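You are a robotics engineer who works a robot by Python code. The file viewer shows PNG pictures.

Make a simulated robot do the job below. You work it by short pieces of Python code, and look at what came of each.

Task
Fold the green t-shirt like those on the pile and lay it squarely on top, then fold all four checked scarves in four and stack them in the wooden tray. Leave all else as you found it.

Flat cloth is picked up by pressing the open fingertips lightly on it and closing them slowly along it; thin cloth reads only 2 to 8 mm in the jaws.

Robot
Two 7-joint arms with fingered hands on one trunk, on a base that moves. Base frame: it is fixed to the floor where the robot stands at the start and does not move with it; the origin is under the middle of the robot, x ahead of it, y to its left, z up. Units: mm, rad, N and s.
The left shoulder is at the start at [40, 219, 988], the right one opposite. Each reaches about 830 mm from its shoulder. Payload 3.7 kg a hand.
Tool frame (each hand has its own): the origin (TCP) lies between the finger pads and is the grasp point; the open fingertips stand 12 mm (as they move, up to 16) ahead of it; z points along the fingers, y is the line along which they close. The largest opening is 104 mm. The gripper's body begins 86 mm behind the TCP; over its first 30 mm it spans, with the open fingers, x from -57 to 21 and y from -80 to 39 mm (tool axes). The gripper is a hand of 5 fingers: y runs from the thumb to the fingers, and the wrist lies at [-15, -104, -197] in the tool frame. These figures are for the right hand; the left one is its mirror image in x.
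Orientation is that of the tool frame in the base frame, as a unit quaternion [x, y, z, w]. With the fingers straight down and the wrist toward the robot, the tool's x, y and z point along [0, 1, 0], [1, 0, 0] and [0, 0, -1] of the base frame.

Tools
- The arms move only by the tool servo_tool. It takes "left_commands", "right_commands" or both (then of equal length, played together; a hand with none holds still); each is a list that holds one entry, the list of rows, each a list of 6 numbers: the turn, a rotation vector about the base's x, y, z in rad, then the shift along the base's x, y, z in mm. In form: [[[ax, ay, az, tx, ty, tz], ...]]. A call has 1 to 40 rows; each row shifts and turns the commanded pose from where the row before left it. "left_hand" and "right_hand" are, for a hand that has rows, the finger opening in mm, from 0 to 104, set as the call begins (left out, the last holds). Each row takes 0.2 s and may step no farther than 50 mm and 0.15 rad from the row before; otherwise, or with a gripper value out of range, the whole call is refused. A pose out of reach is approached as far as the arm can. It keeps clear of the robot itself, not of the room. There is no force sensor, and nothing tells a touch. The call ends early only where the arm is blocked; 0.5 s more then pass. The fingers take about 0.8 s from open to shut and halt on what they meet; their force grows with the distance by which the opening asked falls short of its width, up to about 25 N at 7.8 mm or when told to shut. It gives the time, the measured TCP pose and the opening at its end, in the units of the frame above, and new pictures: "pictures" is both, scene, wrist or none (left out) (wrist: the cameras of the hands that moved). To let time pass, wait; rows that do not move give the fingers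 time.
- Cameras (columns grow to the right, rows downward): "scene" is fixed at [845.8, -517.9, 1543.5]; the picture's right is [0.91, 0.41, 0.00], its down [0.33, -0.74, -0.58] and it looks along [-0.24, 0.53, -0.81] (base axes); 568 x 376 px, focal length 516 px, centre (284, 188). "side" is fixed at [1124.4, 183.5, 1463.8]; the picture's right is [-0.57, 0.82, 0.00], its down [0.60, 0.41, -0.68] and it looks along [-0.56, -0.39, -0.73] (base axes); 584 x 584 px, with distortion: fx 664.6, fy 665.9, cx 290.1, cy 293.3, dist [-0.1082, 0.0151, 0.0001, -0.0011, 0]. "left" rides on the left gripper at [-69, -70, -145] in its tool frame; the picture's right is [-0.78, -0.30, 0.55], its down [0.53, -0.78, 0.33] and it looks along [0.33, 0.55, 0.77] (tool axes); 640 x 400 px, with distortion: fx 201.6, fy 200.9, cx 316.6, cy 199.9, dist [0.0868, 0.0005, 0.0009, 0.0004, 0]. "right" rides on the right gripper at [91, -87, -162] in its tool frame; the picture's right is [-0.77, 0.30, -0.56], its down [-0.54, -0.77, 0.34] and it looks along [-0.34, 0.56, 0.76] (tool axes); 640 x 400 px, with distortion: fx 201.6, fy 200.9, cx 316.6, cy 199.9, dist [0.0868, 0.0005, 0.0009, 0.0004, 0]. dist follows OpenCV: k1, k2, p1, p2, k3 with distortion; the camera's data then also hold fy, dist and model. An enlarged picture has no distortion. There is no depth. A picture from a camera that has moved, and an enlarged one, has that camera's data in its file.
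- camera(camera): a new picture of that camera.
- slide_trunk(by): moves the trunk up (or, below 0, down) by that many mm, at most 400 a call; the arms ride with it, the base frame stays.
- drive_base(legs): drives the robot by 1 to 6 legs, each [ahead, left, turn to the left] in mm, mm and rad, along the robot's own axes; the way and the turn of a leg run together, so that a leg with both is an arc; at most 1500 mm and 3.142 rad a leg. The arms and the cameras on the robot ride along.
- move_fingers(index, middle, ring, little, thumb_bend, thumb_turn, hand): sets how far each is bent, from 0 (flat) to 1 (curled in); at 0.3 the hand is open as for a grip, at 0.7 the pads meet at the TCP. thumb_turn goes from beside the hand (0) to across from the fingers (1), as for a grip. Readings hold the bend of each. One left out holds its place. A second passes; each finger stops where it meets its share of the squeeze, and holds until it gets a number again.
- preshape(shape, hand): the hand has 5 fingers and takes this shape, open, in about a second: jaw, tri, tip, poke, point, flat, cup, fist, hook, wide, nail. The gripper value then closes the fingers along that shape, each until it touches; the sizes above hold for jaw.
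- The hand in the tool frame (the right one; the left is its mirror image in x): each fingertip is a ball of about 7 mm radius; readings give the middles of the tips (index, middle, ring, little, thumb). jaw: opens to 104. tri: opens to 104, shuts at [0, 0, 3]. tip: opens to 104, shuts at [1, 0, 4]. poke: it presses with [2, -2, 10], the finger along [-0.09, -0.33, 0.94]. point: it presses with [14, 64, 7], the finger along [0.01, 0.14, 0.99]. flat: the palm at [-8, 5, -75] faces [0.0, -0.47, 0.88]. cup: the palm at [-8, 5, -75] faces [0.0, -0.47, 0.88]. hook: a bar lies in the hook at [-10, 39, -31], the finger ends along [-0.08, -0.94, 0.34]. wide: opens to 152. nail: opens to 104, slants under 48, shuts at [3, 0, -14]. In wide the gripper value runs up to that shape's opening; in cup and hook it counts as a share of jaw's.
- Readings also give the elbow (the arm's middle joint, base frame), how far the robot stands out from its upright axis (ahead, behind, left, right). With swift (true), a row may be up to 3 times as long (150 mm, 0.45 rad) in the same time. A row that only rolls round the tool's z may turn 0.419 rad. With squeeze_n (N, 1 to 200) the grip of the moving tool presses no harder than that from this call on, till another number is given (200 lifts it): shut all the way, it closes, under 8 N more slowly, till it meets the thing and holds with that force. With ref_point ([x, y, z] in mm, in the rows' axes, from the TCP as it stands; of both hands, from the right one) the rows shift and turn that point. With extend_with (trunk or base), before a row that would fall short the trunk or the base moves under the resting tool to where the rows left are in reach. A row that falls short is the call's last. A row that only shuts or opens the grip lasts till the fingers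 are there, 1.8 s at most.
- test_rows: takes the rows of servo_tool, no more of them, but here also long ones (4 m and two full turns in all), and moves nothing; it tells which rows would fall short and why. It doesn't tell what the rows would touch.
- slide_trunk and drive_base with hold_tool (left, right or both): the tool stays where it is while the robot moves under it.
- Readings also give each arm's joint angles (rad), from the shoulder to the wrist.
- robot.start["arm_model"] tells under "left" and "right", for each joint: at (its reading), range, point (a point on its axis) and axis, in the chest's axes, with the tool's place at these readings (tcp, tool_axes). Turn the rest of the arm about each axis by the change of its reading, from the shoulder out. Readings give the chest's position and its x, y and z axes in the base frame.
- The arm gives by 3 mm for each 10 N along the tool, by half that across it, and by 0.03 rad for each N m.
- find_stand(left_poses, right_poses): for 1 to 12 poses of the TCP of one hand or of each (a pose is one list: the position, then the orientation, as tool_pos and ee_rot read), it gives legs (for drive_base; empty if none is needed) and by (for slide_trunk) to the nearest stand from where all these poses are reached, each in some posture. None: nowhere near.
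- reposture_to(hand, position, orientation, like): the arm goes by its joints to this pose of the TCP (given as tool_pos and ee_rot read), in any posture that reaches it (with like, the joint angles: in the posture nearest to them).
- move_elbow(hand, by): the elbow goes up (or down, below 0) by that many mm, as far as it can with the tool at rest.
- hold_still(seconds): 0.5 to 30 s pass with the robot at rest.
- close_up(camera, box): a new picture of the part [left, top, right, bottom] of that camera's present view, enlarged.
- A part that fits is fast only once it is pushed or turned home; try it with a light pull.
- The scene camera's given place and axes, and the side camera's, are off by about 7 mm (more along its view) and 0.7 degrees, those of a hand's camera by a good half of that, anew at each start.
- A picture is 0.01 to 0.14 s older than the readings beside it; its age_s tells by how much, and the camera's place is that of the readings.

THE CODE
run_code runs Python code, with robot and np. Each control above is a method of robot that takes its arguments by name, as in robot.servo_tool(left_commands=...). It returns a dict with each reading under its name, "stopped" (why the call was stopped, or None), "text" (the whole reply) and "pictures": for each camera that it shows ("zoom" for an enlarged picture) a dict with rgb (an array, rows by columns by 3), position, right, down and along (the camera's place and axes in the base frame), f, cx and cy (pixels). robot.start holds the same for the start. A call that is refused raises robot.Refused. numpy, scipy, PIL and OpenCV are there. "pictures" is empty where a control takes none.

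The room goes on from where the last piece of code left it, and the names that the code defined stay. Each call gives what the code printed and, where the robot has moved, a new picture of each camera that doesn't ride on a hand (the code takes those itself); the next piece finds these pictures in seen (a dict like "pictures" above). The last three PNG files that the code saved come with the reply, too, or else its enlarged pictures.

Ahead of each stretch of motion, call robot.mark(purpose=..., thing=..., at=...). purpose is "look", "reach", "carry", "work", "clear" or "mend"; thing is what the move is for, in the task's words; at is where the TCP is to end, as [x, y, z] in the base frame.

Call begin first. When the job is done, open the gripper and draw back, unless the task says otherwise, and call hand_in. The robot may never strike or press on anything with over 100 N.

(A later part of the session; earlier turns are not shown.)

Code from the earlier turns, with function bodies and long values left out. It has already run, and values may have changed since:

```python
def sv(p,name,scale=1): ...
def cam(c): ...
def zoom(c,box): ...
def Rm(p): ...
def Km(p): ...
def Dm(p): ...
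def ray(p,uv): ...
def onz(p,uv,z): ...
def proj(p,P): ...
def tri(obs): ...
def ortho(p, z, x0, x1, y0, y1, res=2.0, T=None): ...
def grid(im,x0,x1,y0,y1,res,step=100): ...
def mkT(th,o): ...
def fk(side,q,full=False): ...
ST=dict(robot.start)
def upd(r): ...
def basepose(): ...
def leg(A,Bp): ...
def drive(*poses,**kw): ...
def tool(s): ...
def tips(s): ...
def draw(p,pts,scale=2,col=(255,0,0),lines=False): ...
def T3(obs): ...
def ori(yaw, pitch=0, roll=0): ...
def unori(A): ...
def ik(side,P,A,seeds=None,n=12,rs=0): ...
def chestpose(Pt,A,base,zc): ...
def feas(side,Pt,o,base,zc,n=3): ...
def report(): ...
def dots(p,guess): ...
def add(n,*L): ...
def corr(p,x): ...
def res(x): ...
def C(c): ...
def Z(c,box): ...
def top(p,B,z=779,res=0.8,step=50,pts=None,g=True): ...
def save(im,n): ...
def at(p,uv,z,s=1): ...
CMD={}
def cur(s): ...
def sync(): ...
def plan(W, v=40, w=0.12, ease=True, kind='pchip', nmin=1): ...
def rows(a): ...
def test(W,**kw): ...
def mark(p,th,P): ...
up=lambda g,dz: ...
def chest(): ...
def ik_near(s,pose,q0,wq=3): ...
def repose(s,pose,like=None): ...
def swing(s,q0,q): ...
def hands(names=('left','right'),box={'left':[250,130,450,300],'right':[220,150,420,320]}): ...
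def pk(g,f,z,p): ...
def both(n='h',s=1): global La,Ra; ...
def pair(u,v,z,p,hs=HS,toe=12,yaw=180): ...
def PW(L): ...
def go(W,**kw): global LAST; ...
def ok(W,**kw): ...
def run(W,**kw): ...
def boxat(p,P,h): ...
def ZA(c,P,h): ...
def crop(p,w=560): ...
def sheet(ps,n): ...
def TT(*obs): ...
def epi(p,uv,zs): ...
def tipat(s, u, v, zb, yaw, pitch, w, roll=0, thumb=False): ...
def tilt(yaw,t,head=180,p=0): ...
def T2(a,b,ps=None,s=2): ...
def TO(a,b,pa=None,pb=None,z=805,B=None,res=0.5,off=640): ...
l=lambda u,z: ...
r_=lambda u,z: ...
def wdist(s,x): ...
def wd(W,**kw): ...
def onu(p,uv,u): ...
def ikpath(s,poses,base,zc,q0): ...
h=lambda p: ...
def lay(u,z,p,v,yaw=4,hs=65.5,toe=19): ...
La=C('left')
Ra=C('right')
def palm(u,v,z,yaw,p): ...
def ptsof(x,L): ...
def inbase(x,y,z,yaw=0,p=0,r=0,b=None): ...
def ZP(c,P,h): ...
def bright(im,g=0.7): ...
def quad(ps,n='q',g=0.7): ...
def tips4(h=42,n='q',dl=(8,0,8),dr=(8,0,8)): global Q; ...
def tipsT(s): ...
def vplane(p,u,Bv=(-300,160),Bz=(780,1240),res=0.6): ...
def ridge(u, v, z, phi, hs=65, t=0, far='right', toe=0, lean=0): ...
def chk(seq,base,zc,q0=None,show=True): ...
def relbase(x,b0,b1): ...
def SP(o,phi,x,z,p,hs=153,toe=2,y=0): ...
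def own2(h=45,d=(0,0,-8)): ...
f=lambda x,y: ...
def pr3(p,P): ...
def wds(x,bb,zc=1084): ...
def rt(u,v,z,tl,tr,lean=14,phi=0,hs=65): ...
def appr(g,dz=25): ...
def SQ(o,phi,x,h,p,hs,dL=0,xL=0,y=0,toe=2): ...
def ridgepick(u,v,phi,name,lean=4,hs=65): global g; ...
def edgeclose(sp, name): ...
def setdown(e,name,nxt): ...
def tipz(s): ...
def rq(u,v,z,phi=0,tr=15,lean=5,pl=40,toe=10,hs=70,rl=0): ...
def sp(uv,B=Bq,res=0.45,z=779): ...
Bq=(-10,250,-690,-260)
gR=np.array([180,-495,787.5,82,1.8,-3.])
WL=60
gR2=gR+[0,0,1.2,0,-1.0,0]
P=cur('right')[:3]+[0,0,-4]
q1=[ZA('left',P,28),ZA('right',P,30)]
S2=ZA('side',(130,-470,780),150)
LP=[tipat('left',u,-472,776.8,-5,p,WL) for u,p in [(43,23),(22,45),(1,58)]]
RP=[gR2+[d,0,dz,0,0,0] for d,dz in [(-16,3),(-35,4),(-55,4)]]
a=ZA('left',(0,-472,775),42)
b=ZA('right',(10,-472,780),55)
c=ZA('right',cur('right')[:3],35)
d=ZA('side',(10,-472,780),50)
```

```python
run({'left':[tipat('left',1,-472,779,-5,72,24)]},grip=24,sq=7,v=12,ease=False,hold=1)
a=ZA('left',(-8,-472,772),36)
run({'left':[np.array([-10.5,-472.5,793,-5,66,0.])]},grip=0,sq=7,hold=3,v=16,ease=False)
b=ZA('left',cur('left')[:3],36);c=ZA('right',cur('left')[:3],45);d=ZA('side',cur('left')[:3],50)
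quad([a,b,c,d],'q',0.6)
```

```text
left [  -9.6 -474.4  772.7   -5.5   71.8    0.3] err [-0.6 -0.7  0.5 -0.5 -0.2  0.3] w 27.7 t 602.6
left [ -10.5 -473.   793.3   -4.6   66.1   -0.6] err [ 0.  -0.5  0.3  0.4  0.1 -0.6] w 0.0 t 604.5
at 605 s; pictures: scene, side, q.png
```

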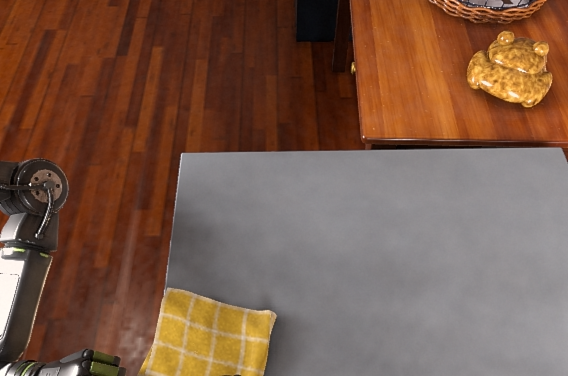

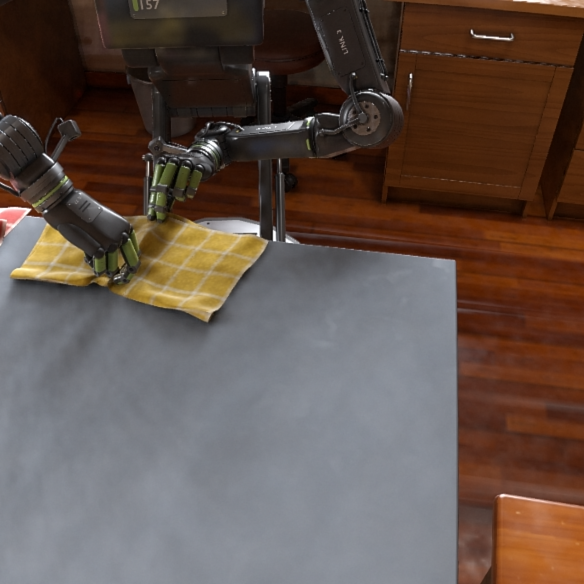

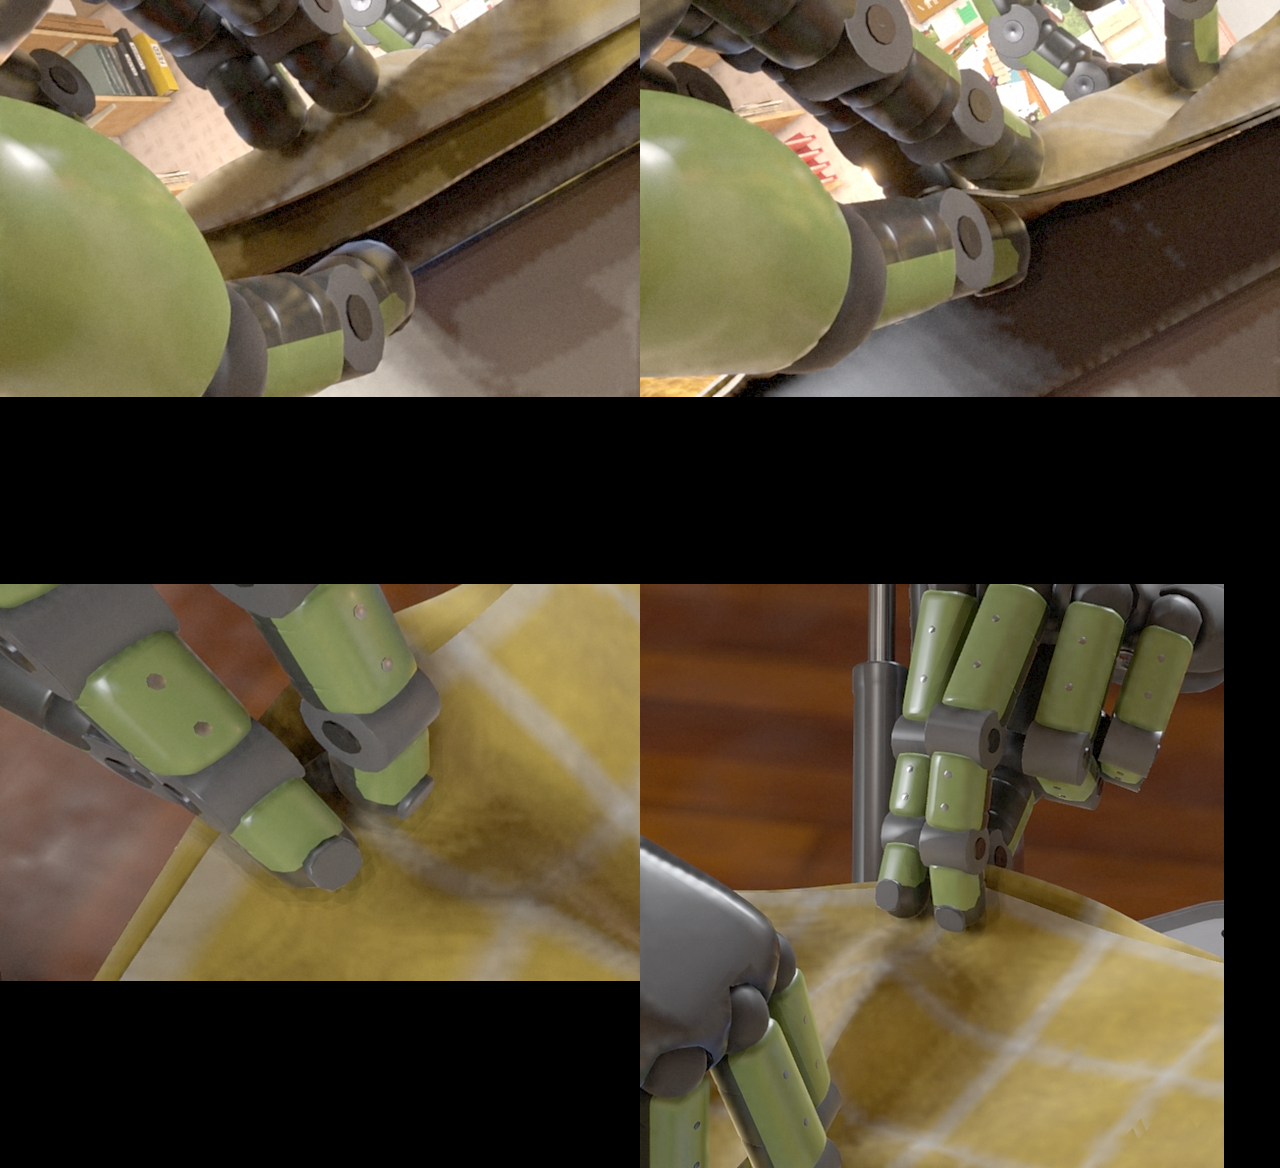

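```python
BT=(-262,-850,27);b0=basepose();HSq=67
fin=[relbase(x,BT,b0) for x in rq(346,-668,1005,tr=18,toe=-2,hs=HSq)];print(fin)
m1=rq(72,-486,825,-9,4,3,58,-4,HSq);m1[0][2]-=6
m2=rq(135,-497,925,-12,12,4,46,-3,HSq)
mark('work','yellow checked scarf',fin[0])
run(PW([m1,m2,fin]),grip=0,sq=10,v=24)
robot.hold_still(seconds=0.5)
both()
S=ZA('side',(238,-516,920),130)
save(S['rgb'],'s')
```

```text
[array([ 171.2, -497.3, 1018. ,  -14.1,   40. ,    0. ]), array([ 301.9, -535. , 1005. ,   73.9,   18. ,   -5. ])]
left [ 171.7 -497.8 1018.7  -14.4   40.1    0.2] err [ 0.5 -0.5  0.7 -0.3  0.1  0.2] w 0.0 t 608.5
right [ 302.3 -535.7 1004.1   74.3   18.1   -5. ] err [ 0.4 -0.7 -0.9  0.4  0.1 -0. ] w 11.5 t 608.5
at 610 s; pictures: scene, side, h.png, s.png
```

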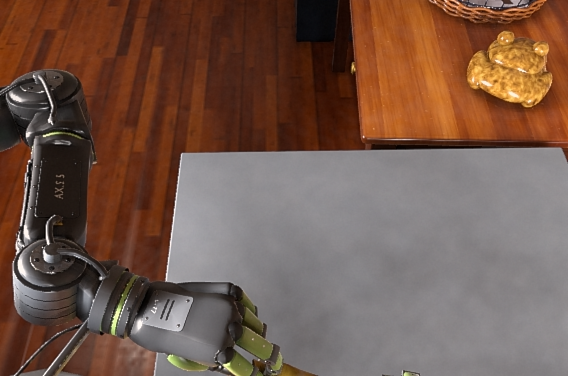

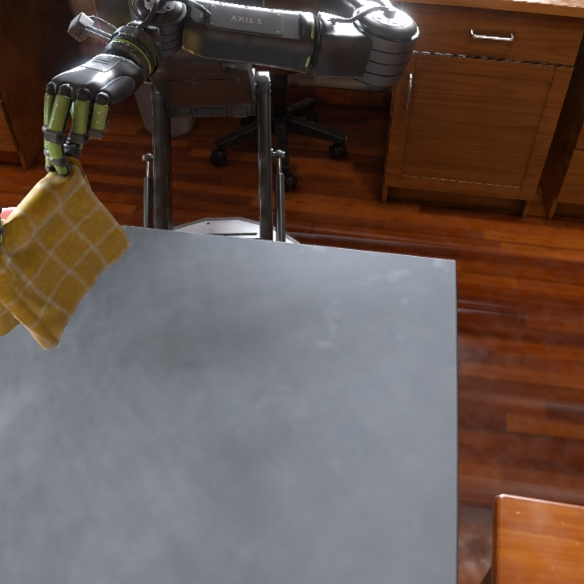

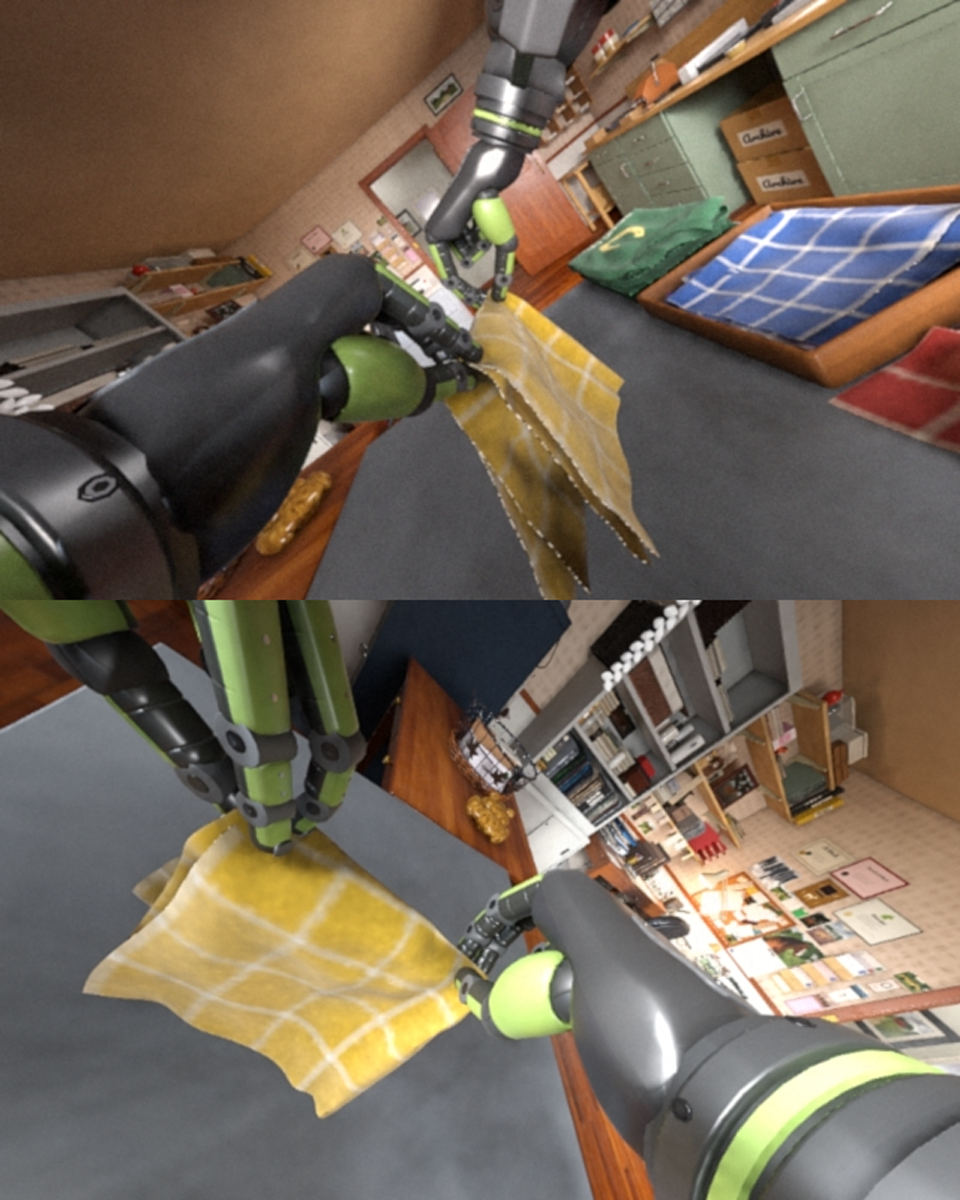

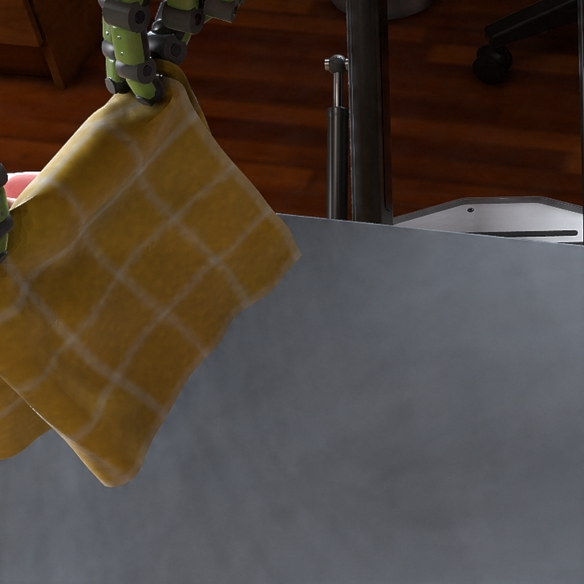

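```python
mark('carry','yellow checked scarf',rq(346,-668,1005,tr=18)[1])
drive(BT);sync();report()
both()
a=ZA('left',(320,-668,880),105);b=ZA('right',(330,-668,880),110)
quad([a,b],'q',0.7)
```

```text
base [-261.  -843.5   27.3] t 612.5
left [ 280.3 -669.7 1017.8] [ 1.8 40.1 -0.1] w 0.0 q [1.43, 0.32, -1.37, 1.87, 0.25, -1.15, 1.26] elbow [ -91. -421. 1051.]
right [ 416.4 -669.9 1003.9] [90.1 18.1 -5. ] w 11.5 q [1.62, 0.53, -1.38, 0.85, 2.12, -1.03, -0.93] elbow [  194. -1021.  1109.]
base [-261.  -843.5   27.3] chest z 1089.6 t 612.5
at 615 s; pictures: scene, side, h.png, q.png
```

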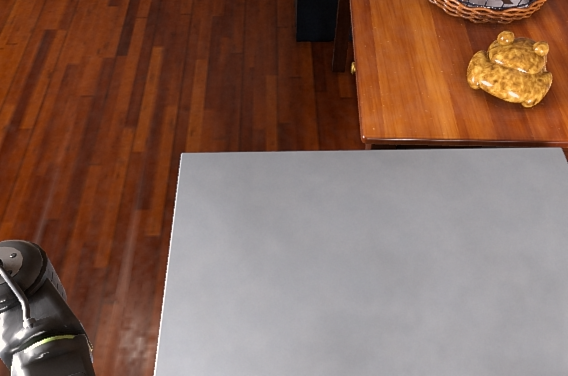

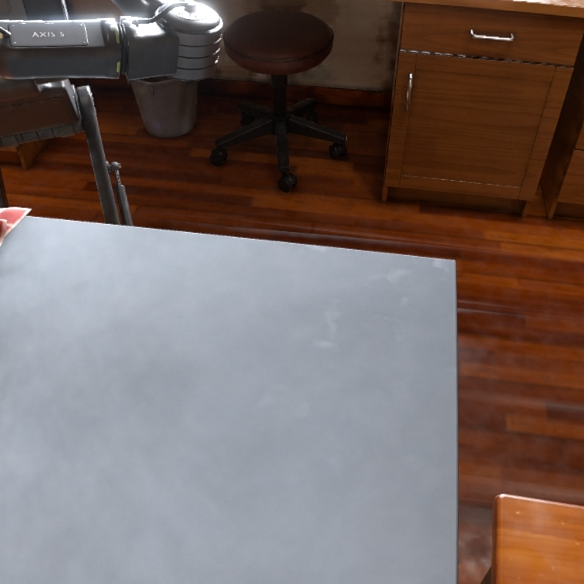

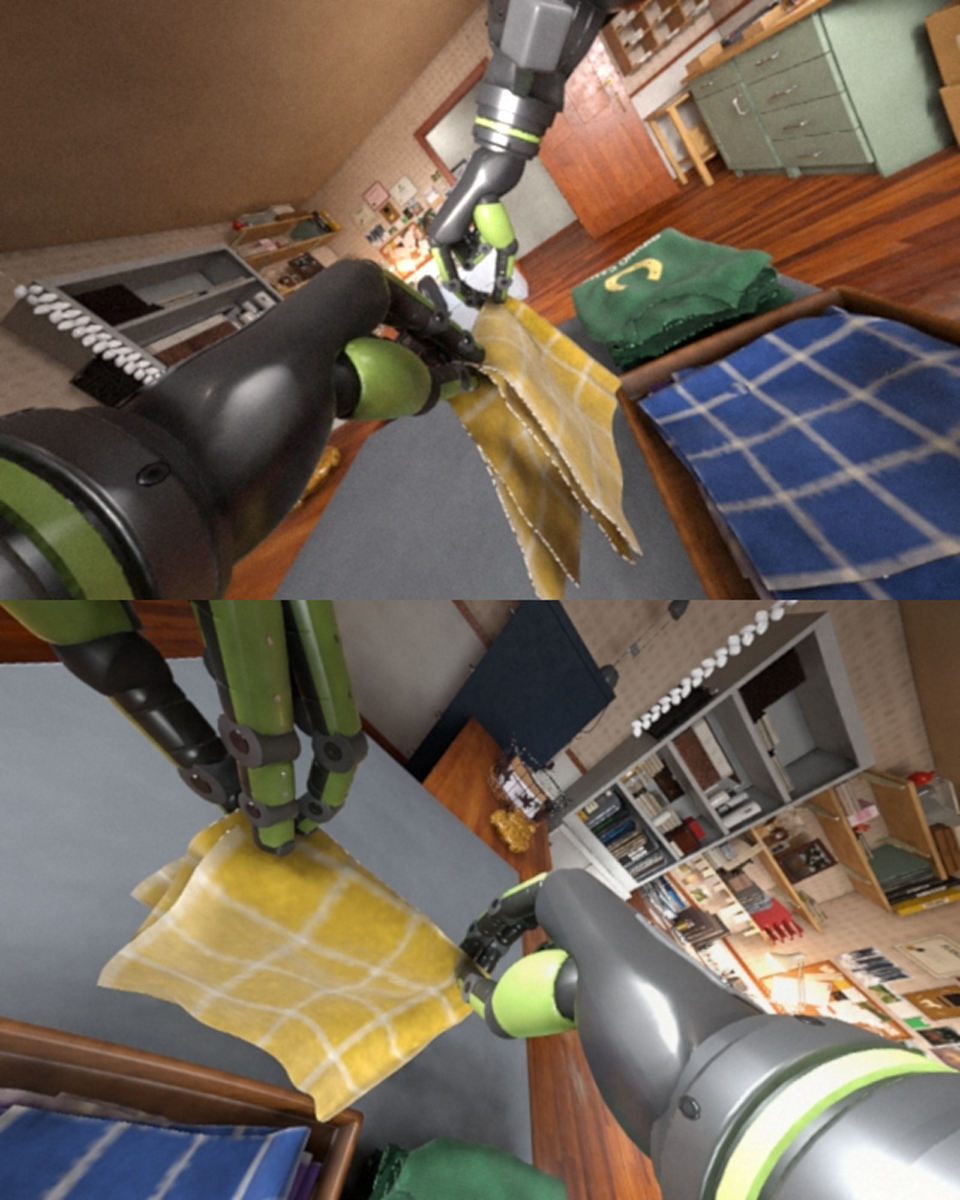

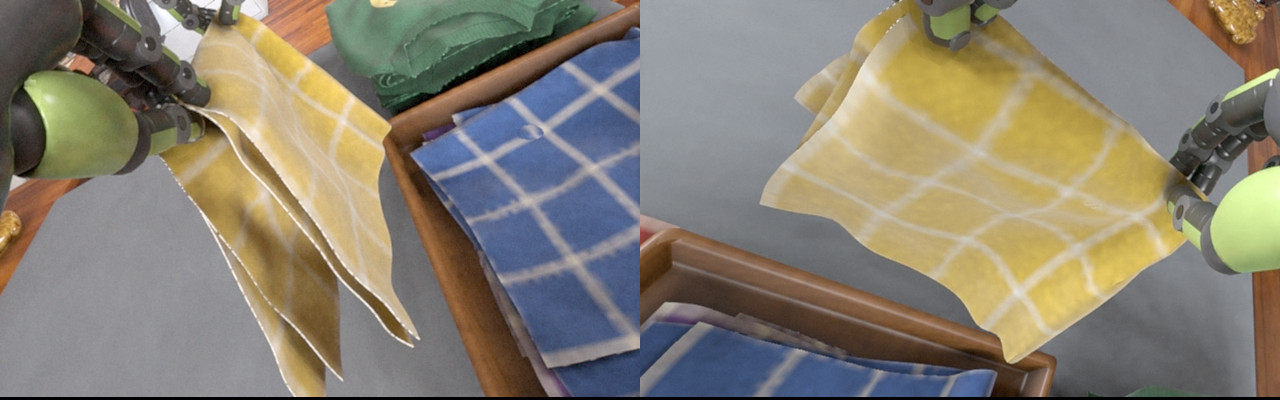

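```python
print('R near',TT((a,(420,338)),(b,(122,204))))
print('R far',TT((a,(390,130)),(b,(372,362))))
print('L near outer',TT((La,f(540,612)),(b,(155,97))))
print('L near inner',TT((a,(343,380)),(b,(175,118))))
```

```text
R near (array([ 259.8, -698.8,  859.2]), [0.3, 0.3])
R far (array([ 421.1, -723. ,  842.7]), [1.0, 1.0])
L near outer (array([ 232.4, -641. ,  879.7]), [9.9, 9.9])
L near inner (array([ 246.6, -655.5,  868.1]), [3.4, 3.4])
at 615 s; pictures: none, as the robot has not moved
```

```python
U=356
def rq2(v,z,tr,pl=40,dl=0,rl=0,toe=-2):
    l,r=rq(U,v,z,tr=tr,toe=toe,hs=HSq,pl=pl,rl=rl);l[2]+=dl;return l,r
seq=[rq2(-830,1020,14,dl=-3,toe=2),rq2(-985,1008,6,dl=-6,toe=4),rq2(-998,960,0,dl=-8,toe=4),rq2(-920,950,-4,dl=-8,toe=4),rq2(-848,914,-6,dl=-5,toe=2),rq2(-793,868,-6,37,dl=-2),rq2(-770,852,-6,35),rq2(-758,838,-6,35)]
W=PW(seq);wd(W,v=24);print(ok(W,v=24));print([wds(p,basepose(),1089) for p in seq])
```

```text
left wrist dist 397 525
right wrist dist 547 574
left hand would fall short: row 13, 14, 15, 16 (row 13: joint 2 at its end (1 is at the shoulder); short by 14.0 mm and 0.0 rad; another posture of the arm reaches the last pose; with extend_with the robot looks for a place from which the rows are in reach)
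left fingertips at the last pose, as now bent (base frame): [[987.0, -587.0, 849.0], [979.0, -570.0, 850.0], [929.0, -577.0, 903.0], [919.0, -569.0, 906.0], [974.0, -582.0, 844.0]]
right fingertips at the last pose, as now bent (base frame): [[1088.0, -516.0, 833.0], [1103.0, -511.0, 836.0], [1116.0, -513.0, 905.0], [1127.0, -508.0, 911.0], [1101.0, -528.0, 839.0]]
False
[[446, 558], [523, 565], [533, 558], [488, 552], [461, 556], [455, 566], [453, 573], [453, 578]]
at 615 s; pictures: scene, side
```

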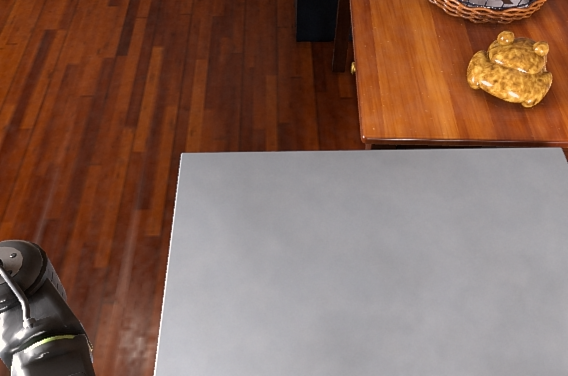

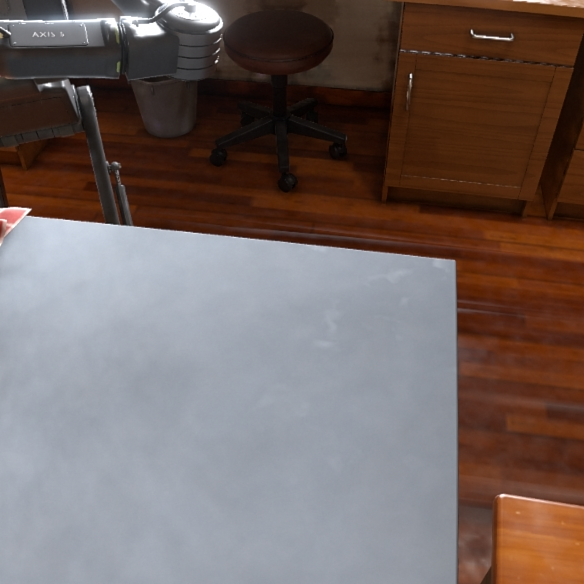

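```python
for toe,vv in [(12,-992),(16,-995),(12,-982)]:
    seq=[rq2(-830,1020,14,dl=-3,toe=5),rq2(vv+12,1006,6,dl=-6,toe=toe),rq2(vv,960,0,dl=-8,toe=toe),rq2(-920,950,-4,dl=-8,toe=9),rq2(-848,914,-6,dl=-5,toe=4),rq2(-793,868,-6,37,dl=-2,toe=0),rq2(-770,852,-6,35),rq2(-758,838,-6,35)]
    print(toe,vv,ok(PW(seq),v=24))
```

```text
left hand would fall short: row 14, 15, 16 (row 14: joint 2 at its end (1 is at the shoulder); short by 16.0 mm and 0.0 rad; another posture of the arm reaches the last pose; with extend_with the robot looks for a place from which the rows are in reach)
left fingertips at the last pose, as now bent (base frame): [[986.0, -587.0, 849.0], [978.0, -570.0, 850.0], [928.0, -577.0, 903.0], [919.0, -569.0, 906.0], [973.0, -582.0, 844.0]]
right fingertips at the last pose, as now bent (base frame): [[1088.0, -517.0, 833.0], [1103.0, -511.0, 836.0], [1116.0, -513.0, 905.0], [1126.0, -508.0, 911.0], [1101.0, -528.0, 839.0]]
12 -992 False
left hand would fall short: row 14, 15, 16 (row 14: joint 2 at its end (1 is at the shoulder); short by 4.0 mm and 0.0 rad; another posture of the arm reaches the last pose; with extend_with the robot looks for a place from which the rows are in reach)
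left fingertips at the last pose, as now bent (base frame): [[986.0, -587.0, 849.0], [978.0, -569.0, 850.0], [928.0, -577.0, 903.0], [919.0, -569.0, 906.0], [973.0, -582.0, 844.0]]
right fingertips at the last pose, as now bent (base frame): [[1088.0, -516.0, 833.0], [1103.0, -511.0, 836.0], [1116.0, -513.0, 905.0], [1126.0, -508.0, 911.0], [1100.0, -528.0, 838.0]]
16 -995 False
left hand would fall short: row 14, 15 (row 14: joint 2 at its end (1 is at the shoulder); short by 10.0 mm and 0.0 rad; another posture of the arm reaches the last pose; with extend_with the robot looks for a place from which the rows are in reach)
left fingertips at the last pose, as now bent (base frame): [[986.0, -586.0, 850.0], [978.0, -569.0, 850.0], [928.0, -577.0, 903.0], [919.0, -568.0, 906.0], [973.0, -582.0, 844.0]]
right fingertips at the last pose, as now bent (base frame): [[1088.0, -516.0, 833.0], [1103.0, -511.0, 836.0], [1116.0, -512.0, 905.0], [1126.0, -508.0, 911.0], [1101.0, -527.0, 839.0]]
12 -982 False
at 615 s; pictures: scene, side
```

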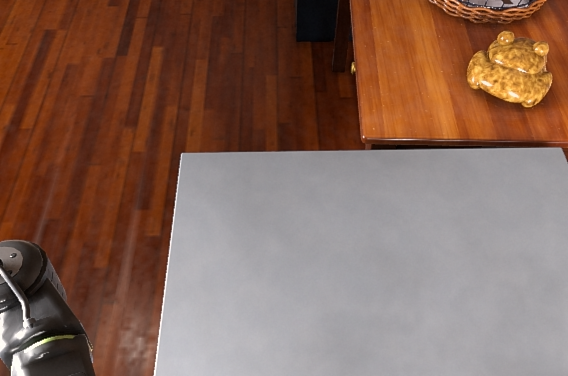

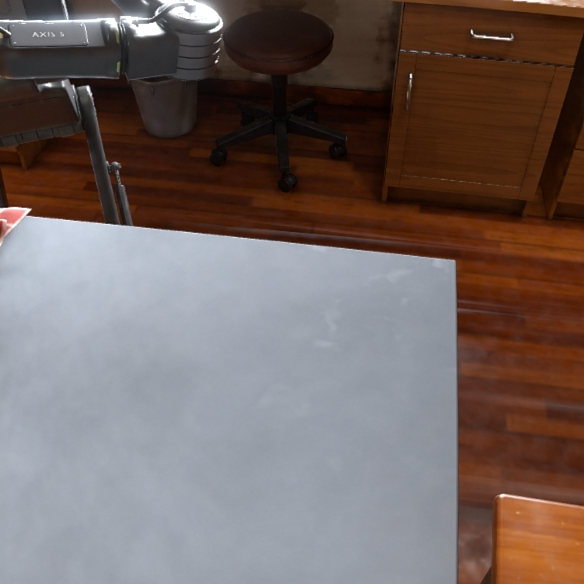

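```python
mark('carry','yellow checked scarf',rq2(-758,838,0)[1])
drive((-262,-886,27.3));sync()
seq=[rq2(-850,1018,14,dl=-3,toe=4),rq2(-982,1006,6,dl=-6,toe=10),rq2(-995,960,0,dl=-8,toe=10),rq2(-920,950,-3,dl=-8,toe=7),rq2(-848,914,-3,dl=-5,toe=3),rq2(-793,868,-2,37,dl=-2,toe=0),rq2(-770,852,0,35),rq2(-758,838,0,35)]
print(ok(PW(seq),v=24));print([wds(p,basepose(),1089) for p in seq])
```

```text
base [-262.8 -890.9   27.5] t 616.1
True
[[437, 561], [487, 560], [495, 554], [463, 555], [444, 564], [442, 577], [444, 583], [445, 588]]
at 617 s; pictures: scene, side
```

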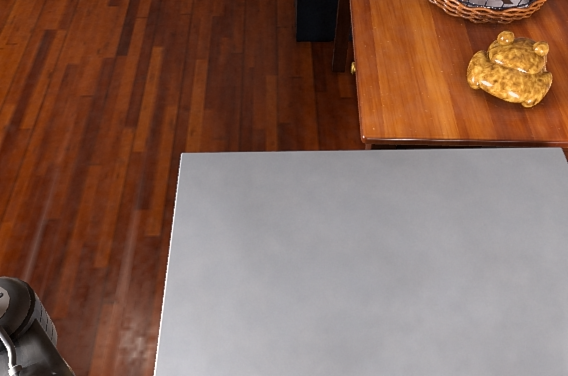

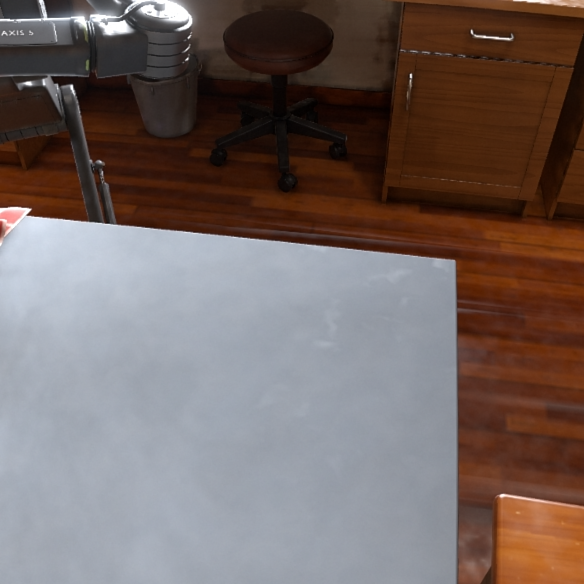

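```python
run(PW(seq[:5]),v=24)
both()
a=ZA('left',(330,-880,830),100);b=ZA('right',(340,-880,830),110)
quad([a,b],'q',0.7)
```

```text
left [ 286.7 -847.6  921.6   -2.7   40.    -0.3] err [-0.3  0.4 -0.4  0.3 -0.  -0.3] w 0.0 t 624.3
right [ 422.2 -848.1  913.5   90.    -3.    -5. ] err [-0.8 -0.1 -0.5  0.   0.   0. ] w 11.5 t 624.3
at 624 s; pictures: scene, side, h.png, q.png
```

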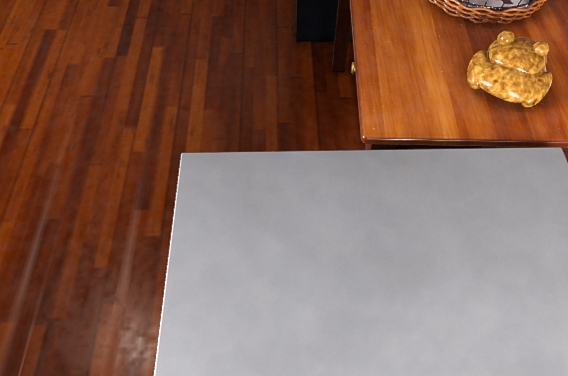

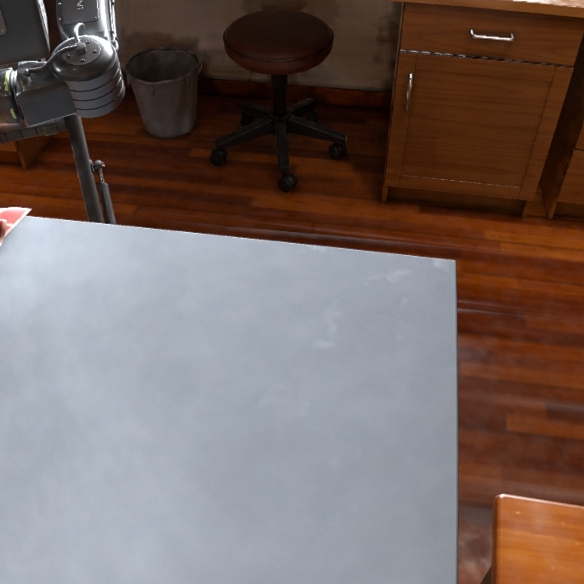

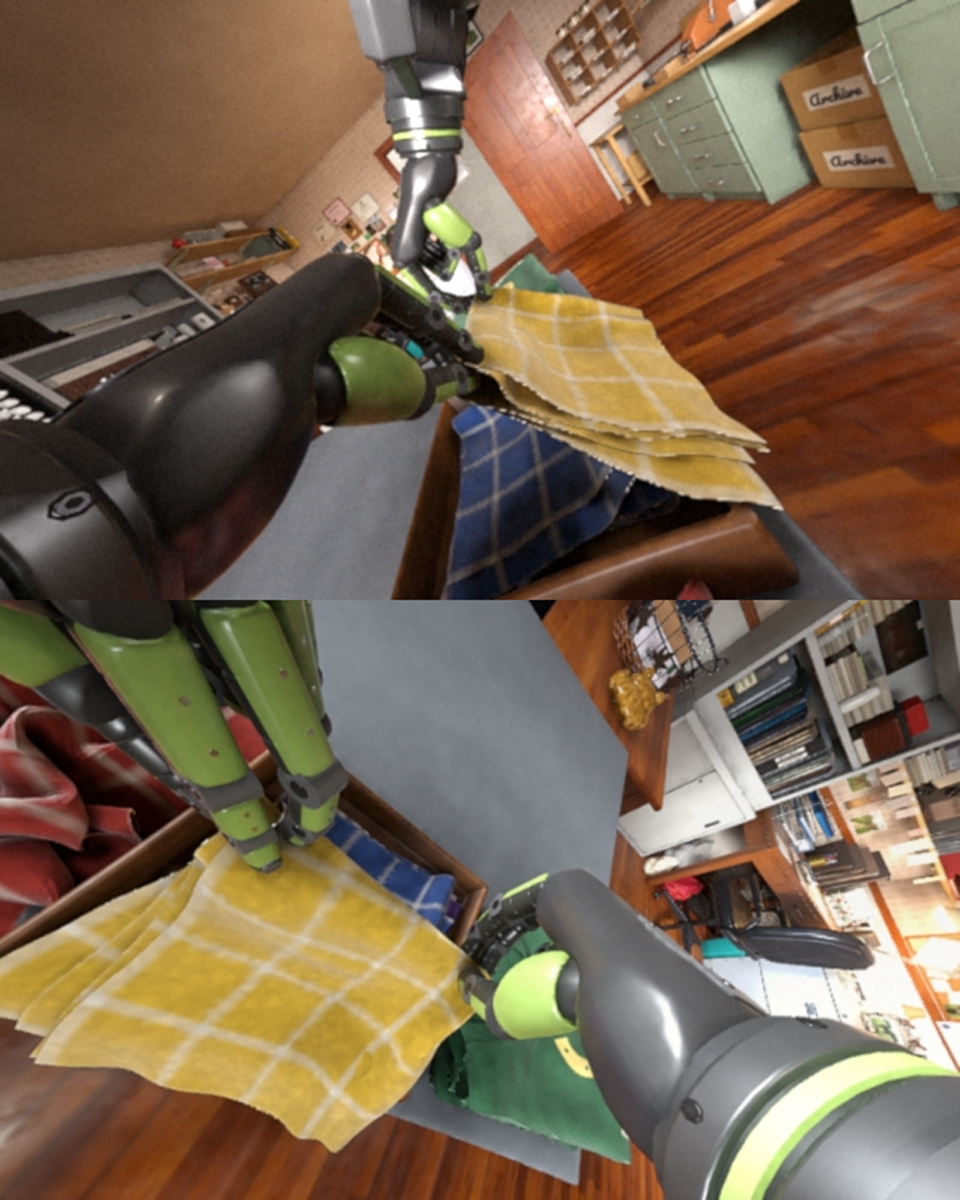

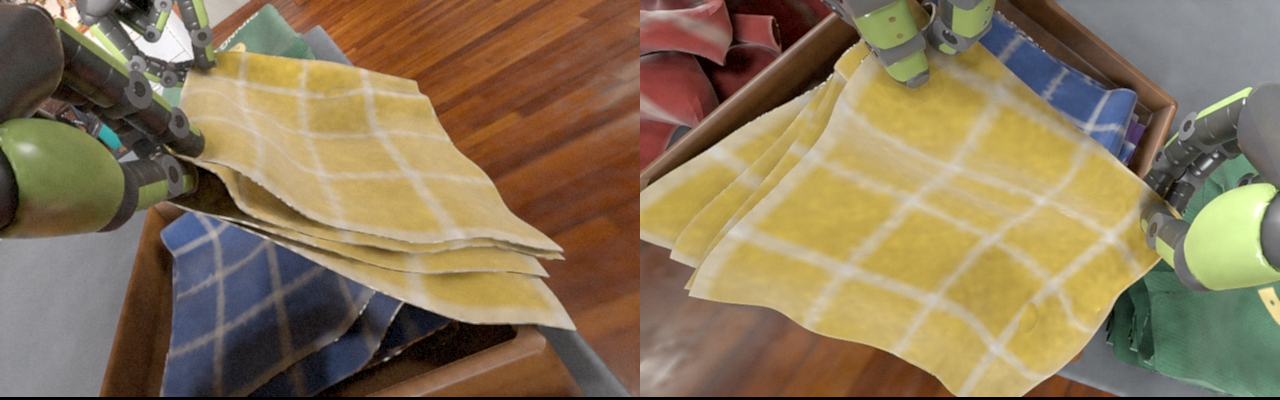

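```python
print('top',TT((a,(562,252)),(b,(50,295))))
print('2nd',TT((a,(562,260)),(b,(46,289))))
print('3rd',TT((a,(548,276)),(b,(31,258))))
print('4th',TT((La,f(783,511)),(Ra,f(-12,405))))
print('far',TT((La,f(642,311)),(Ra,f(335,552))))
```

```text
top (array([ 275. , -958.7,  802. ]), [0.7, 0.7])
2nd (array([ 272.1, -956.8,  801.8]), [1.0, 1.0])
3rd (array([ 261.4, -947.4,  811.3]), [0.5, 0.5])
4th (array([ 245.9, -942.6,  803.9]), [0.2, 0.2])
far (array([ 436.9, -968.3,  802.6]), [0.1, 0.1])
at 624 s; pictures: none, as the robot has not moved
```

```python
run(PW(seq[5:]),v=18)
both()
a=ZA('left',(330,-850,815),100);b=ZA('right',(340,-850,815),110)
quad([a,b],'q',0.7)
save(np.hstack([top(La,(215,475,-950,-690),z=812,res=0.5),top(Ra,(215,475,-950,-690),z=812,res=0.5)]),'t')
```

```text
left [ 286.5 -758.   850.5    1.8   35.1   -0.1] err [-0.5 -0.  -0.5 -0.2  0.1 -0.1] w 0.0 t 626.5
right [ 422.7 -757.9  837.6   90.    -0.3   -5. ] err [-0.3  0.1 -0.4 -0.  -0.3  0. ] w 11.5 t 626.5
at 627 s; pictures: scene, side, h.png, q.png, t.png
```

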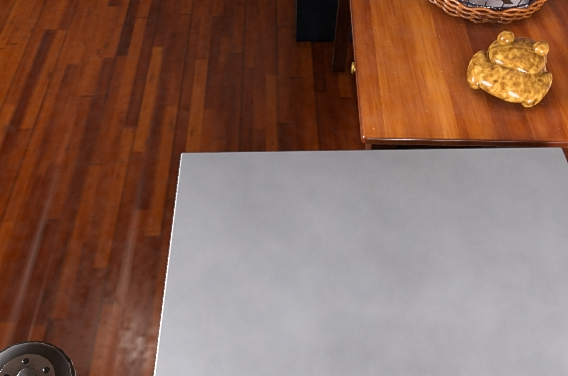

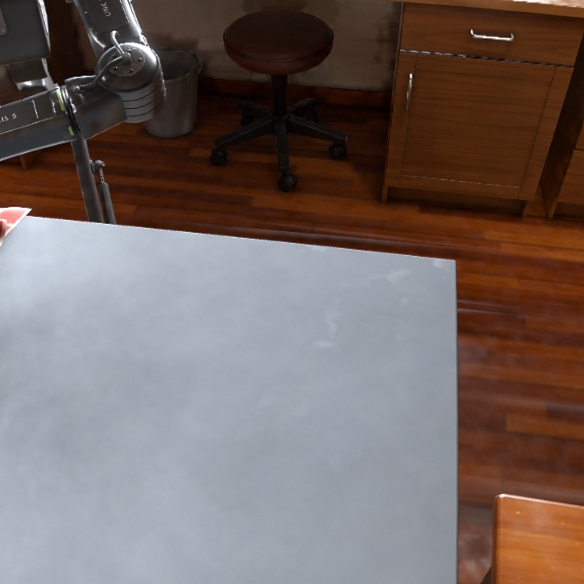

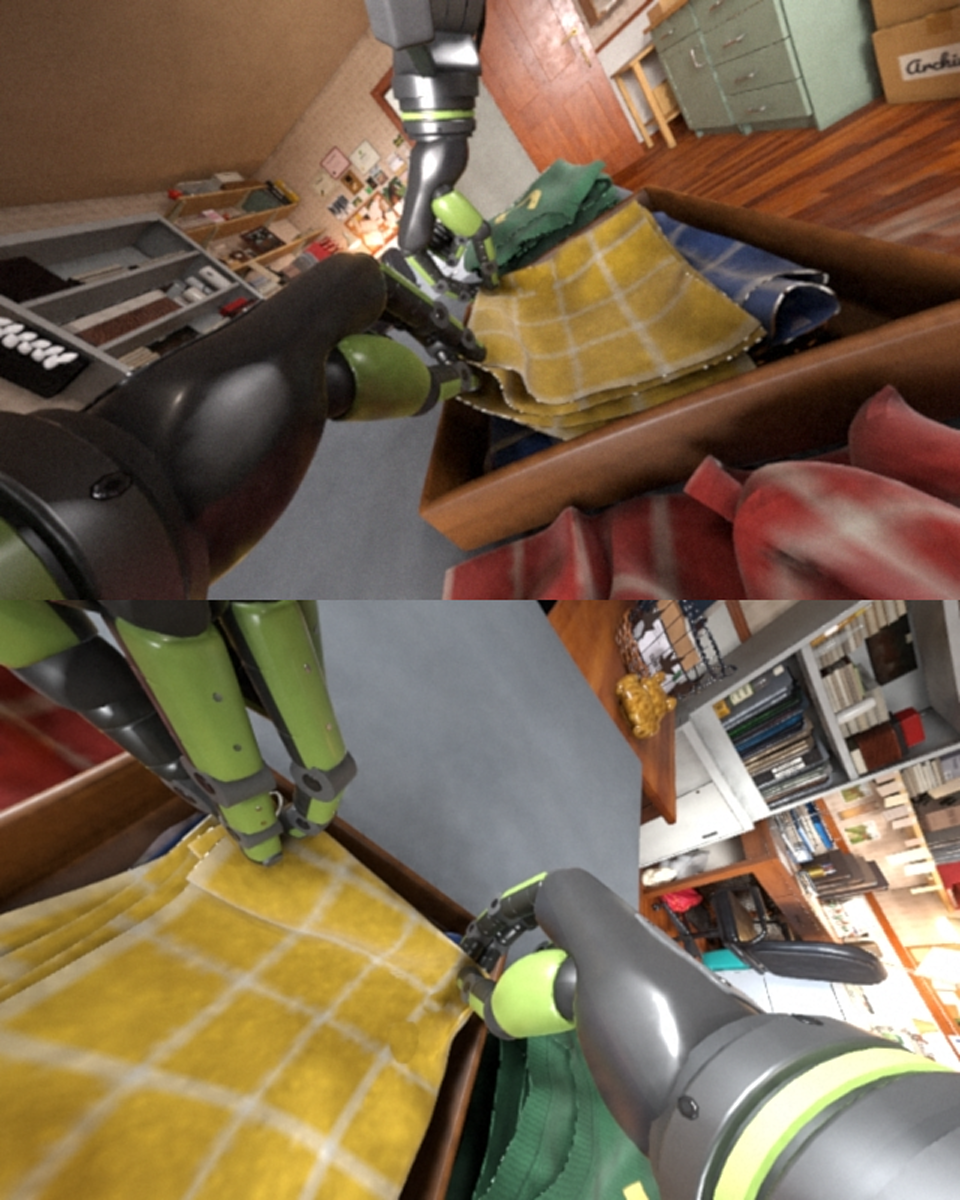

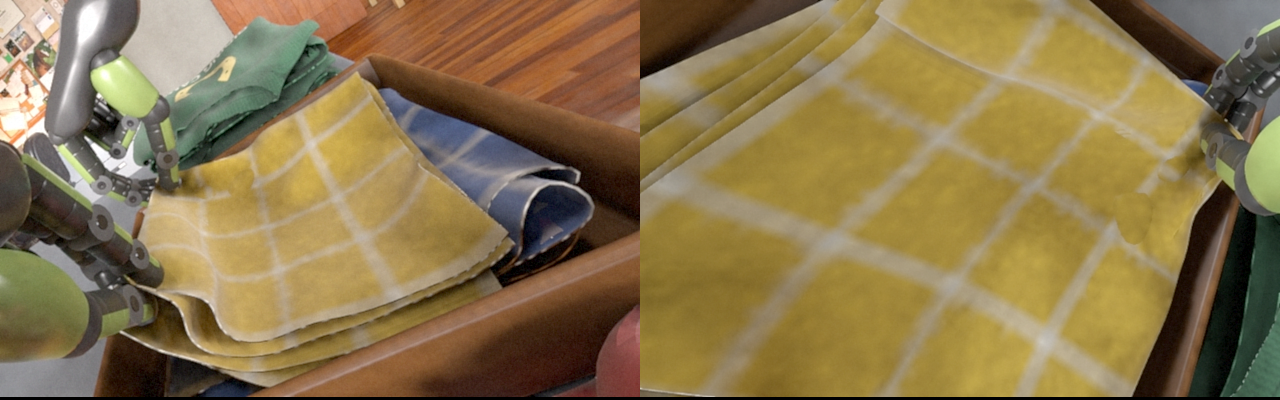

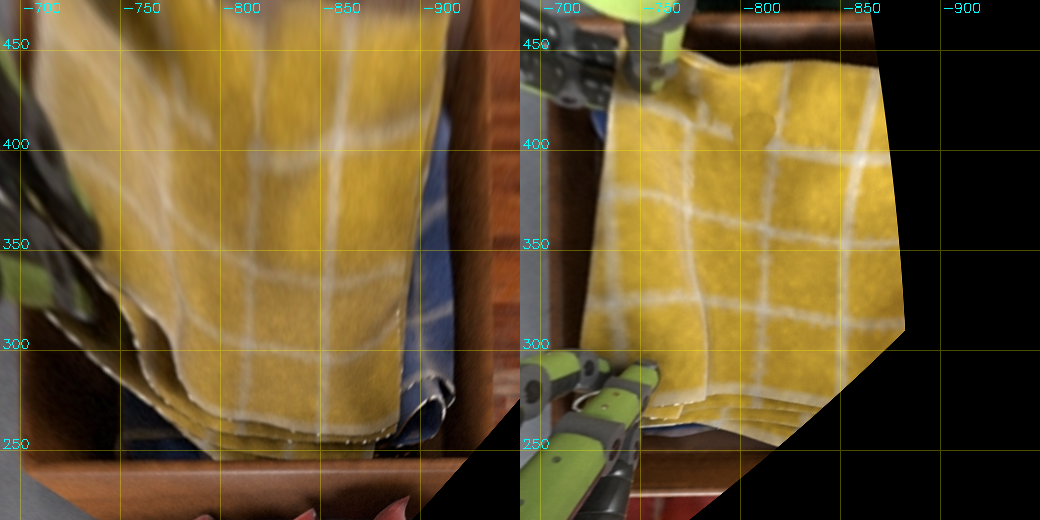

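```python
l0,r0=CMD['left'].copy(),CMD['right'].copy()
mark('clear','yellow checked scarf',(235,-760,975))
run({'left':[l0+[-5,4,2,0,0,0]]},grip=28,hold=1,v=8,ease=False)
run({'left':[l0+[-26,5,20,0,-3,0]]},v=14,ease=False)
tips4(60,dl=(25,0,-35),dr=(0,0,-15))
```

```text
left [ 282.1 -753.8  852.2    1.8   35.    -0.1] err [ 0.1  0.2 -0.8 -0.2  0.  -0.1] w 24.6 t 627.5
left [ 260.6 -753.   870.4    1.7   32.2    0.1] err [-0.4 -0.  -0.6 -0.3  0.2  0.1] w 29.4 t 628.6
at 629 s; pictures: scene, side, q.png
```

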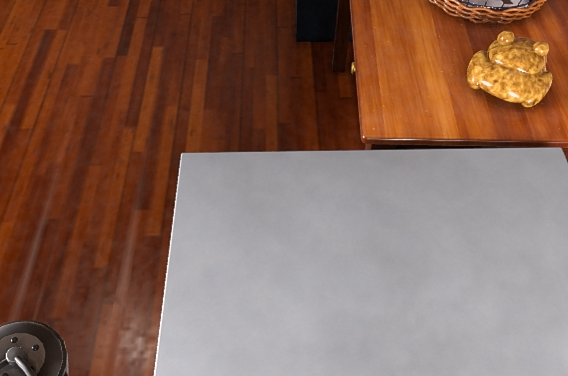

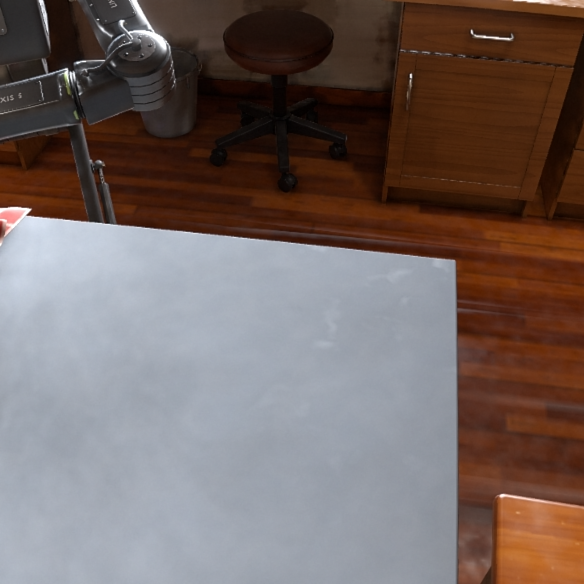

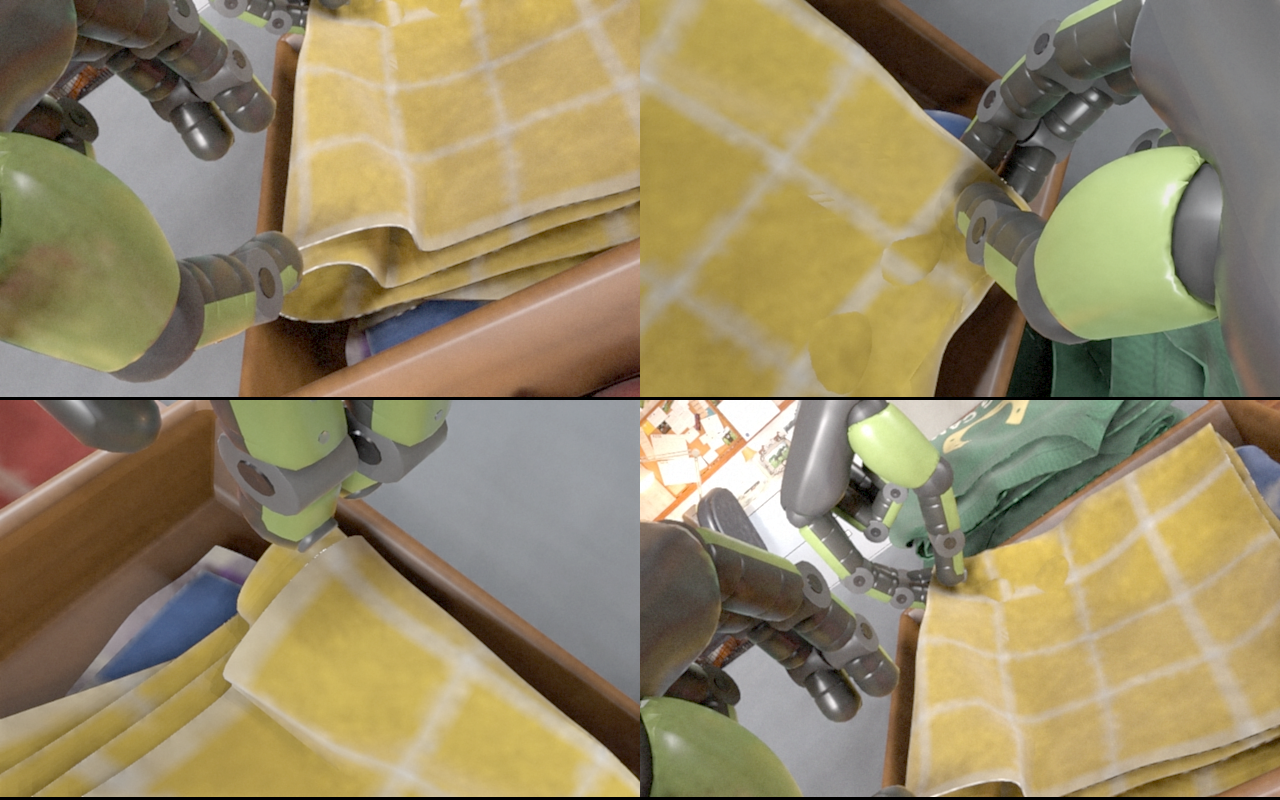

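```python
run({'right':[r0+[0,2,4,0,0,0]]},grip=30,hold=2,v=8,ease=False)
run({'left':[l0+[-36,5,70,-15,-15,3],np.array([215,-740,975,-40,0,6.])],'right':[r0+[-8,-6,60,-6,3,0],np.array([330,-920,975,55,8,-5.])]},v=30)
both()
Bo=(215,475,-940,-690)
save(np.hstack([top(La,Bo,z=810,res=0.5),top(Ra,Bo,z=810,res=0.5)]),'t')
a=ZA('left',(345,-820,810),70);b=ZA('right',(345,-820,810),70)
quad([a,b],'q',0.7)
```

```text
right [ 422.3 -755.4  842.    90.    -0.3   -5. ] err [-0.7  0.6  0.  -0.  -0.3  0. ] w 30.0 t 629.7
left [ 215.  -739.7  975.2  -40.     0.3    5.8] err [ 0.   0.3  0.2 -0.   0.3 -0.2] w 29.4 t 632.5
right [ 329.7 -919.5  975.    55.1    8.1   -4.8] err [-0.3  0.5  0.   0.1  0.1  0.2] w 30.4 t 632.5
at 632 s; pictures: scene, side, h.png, t.png, q.png
```

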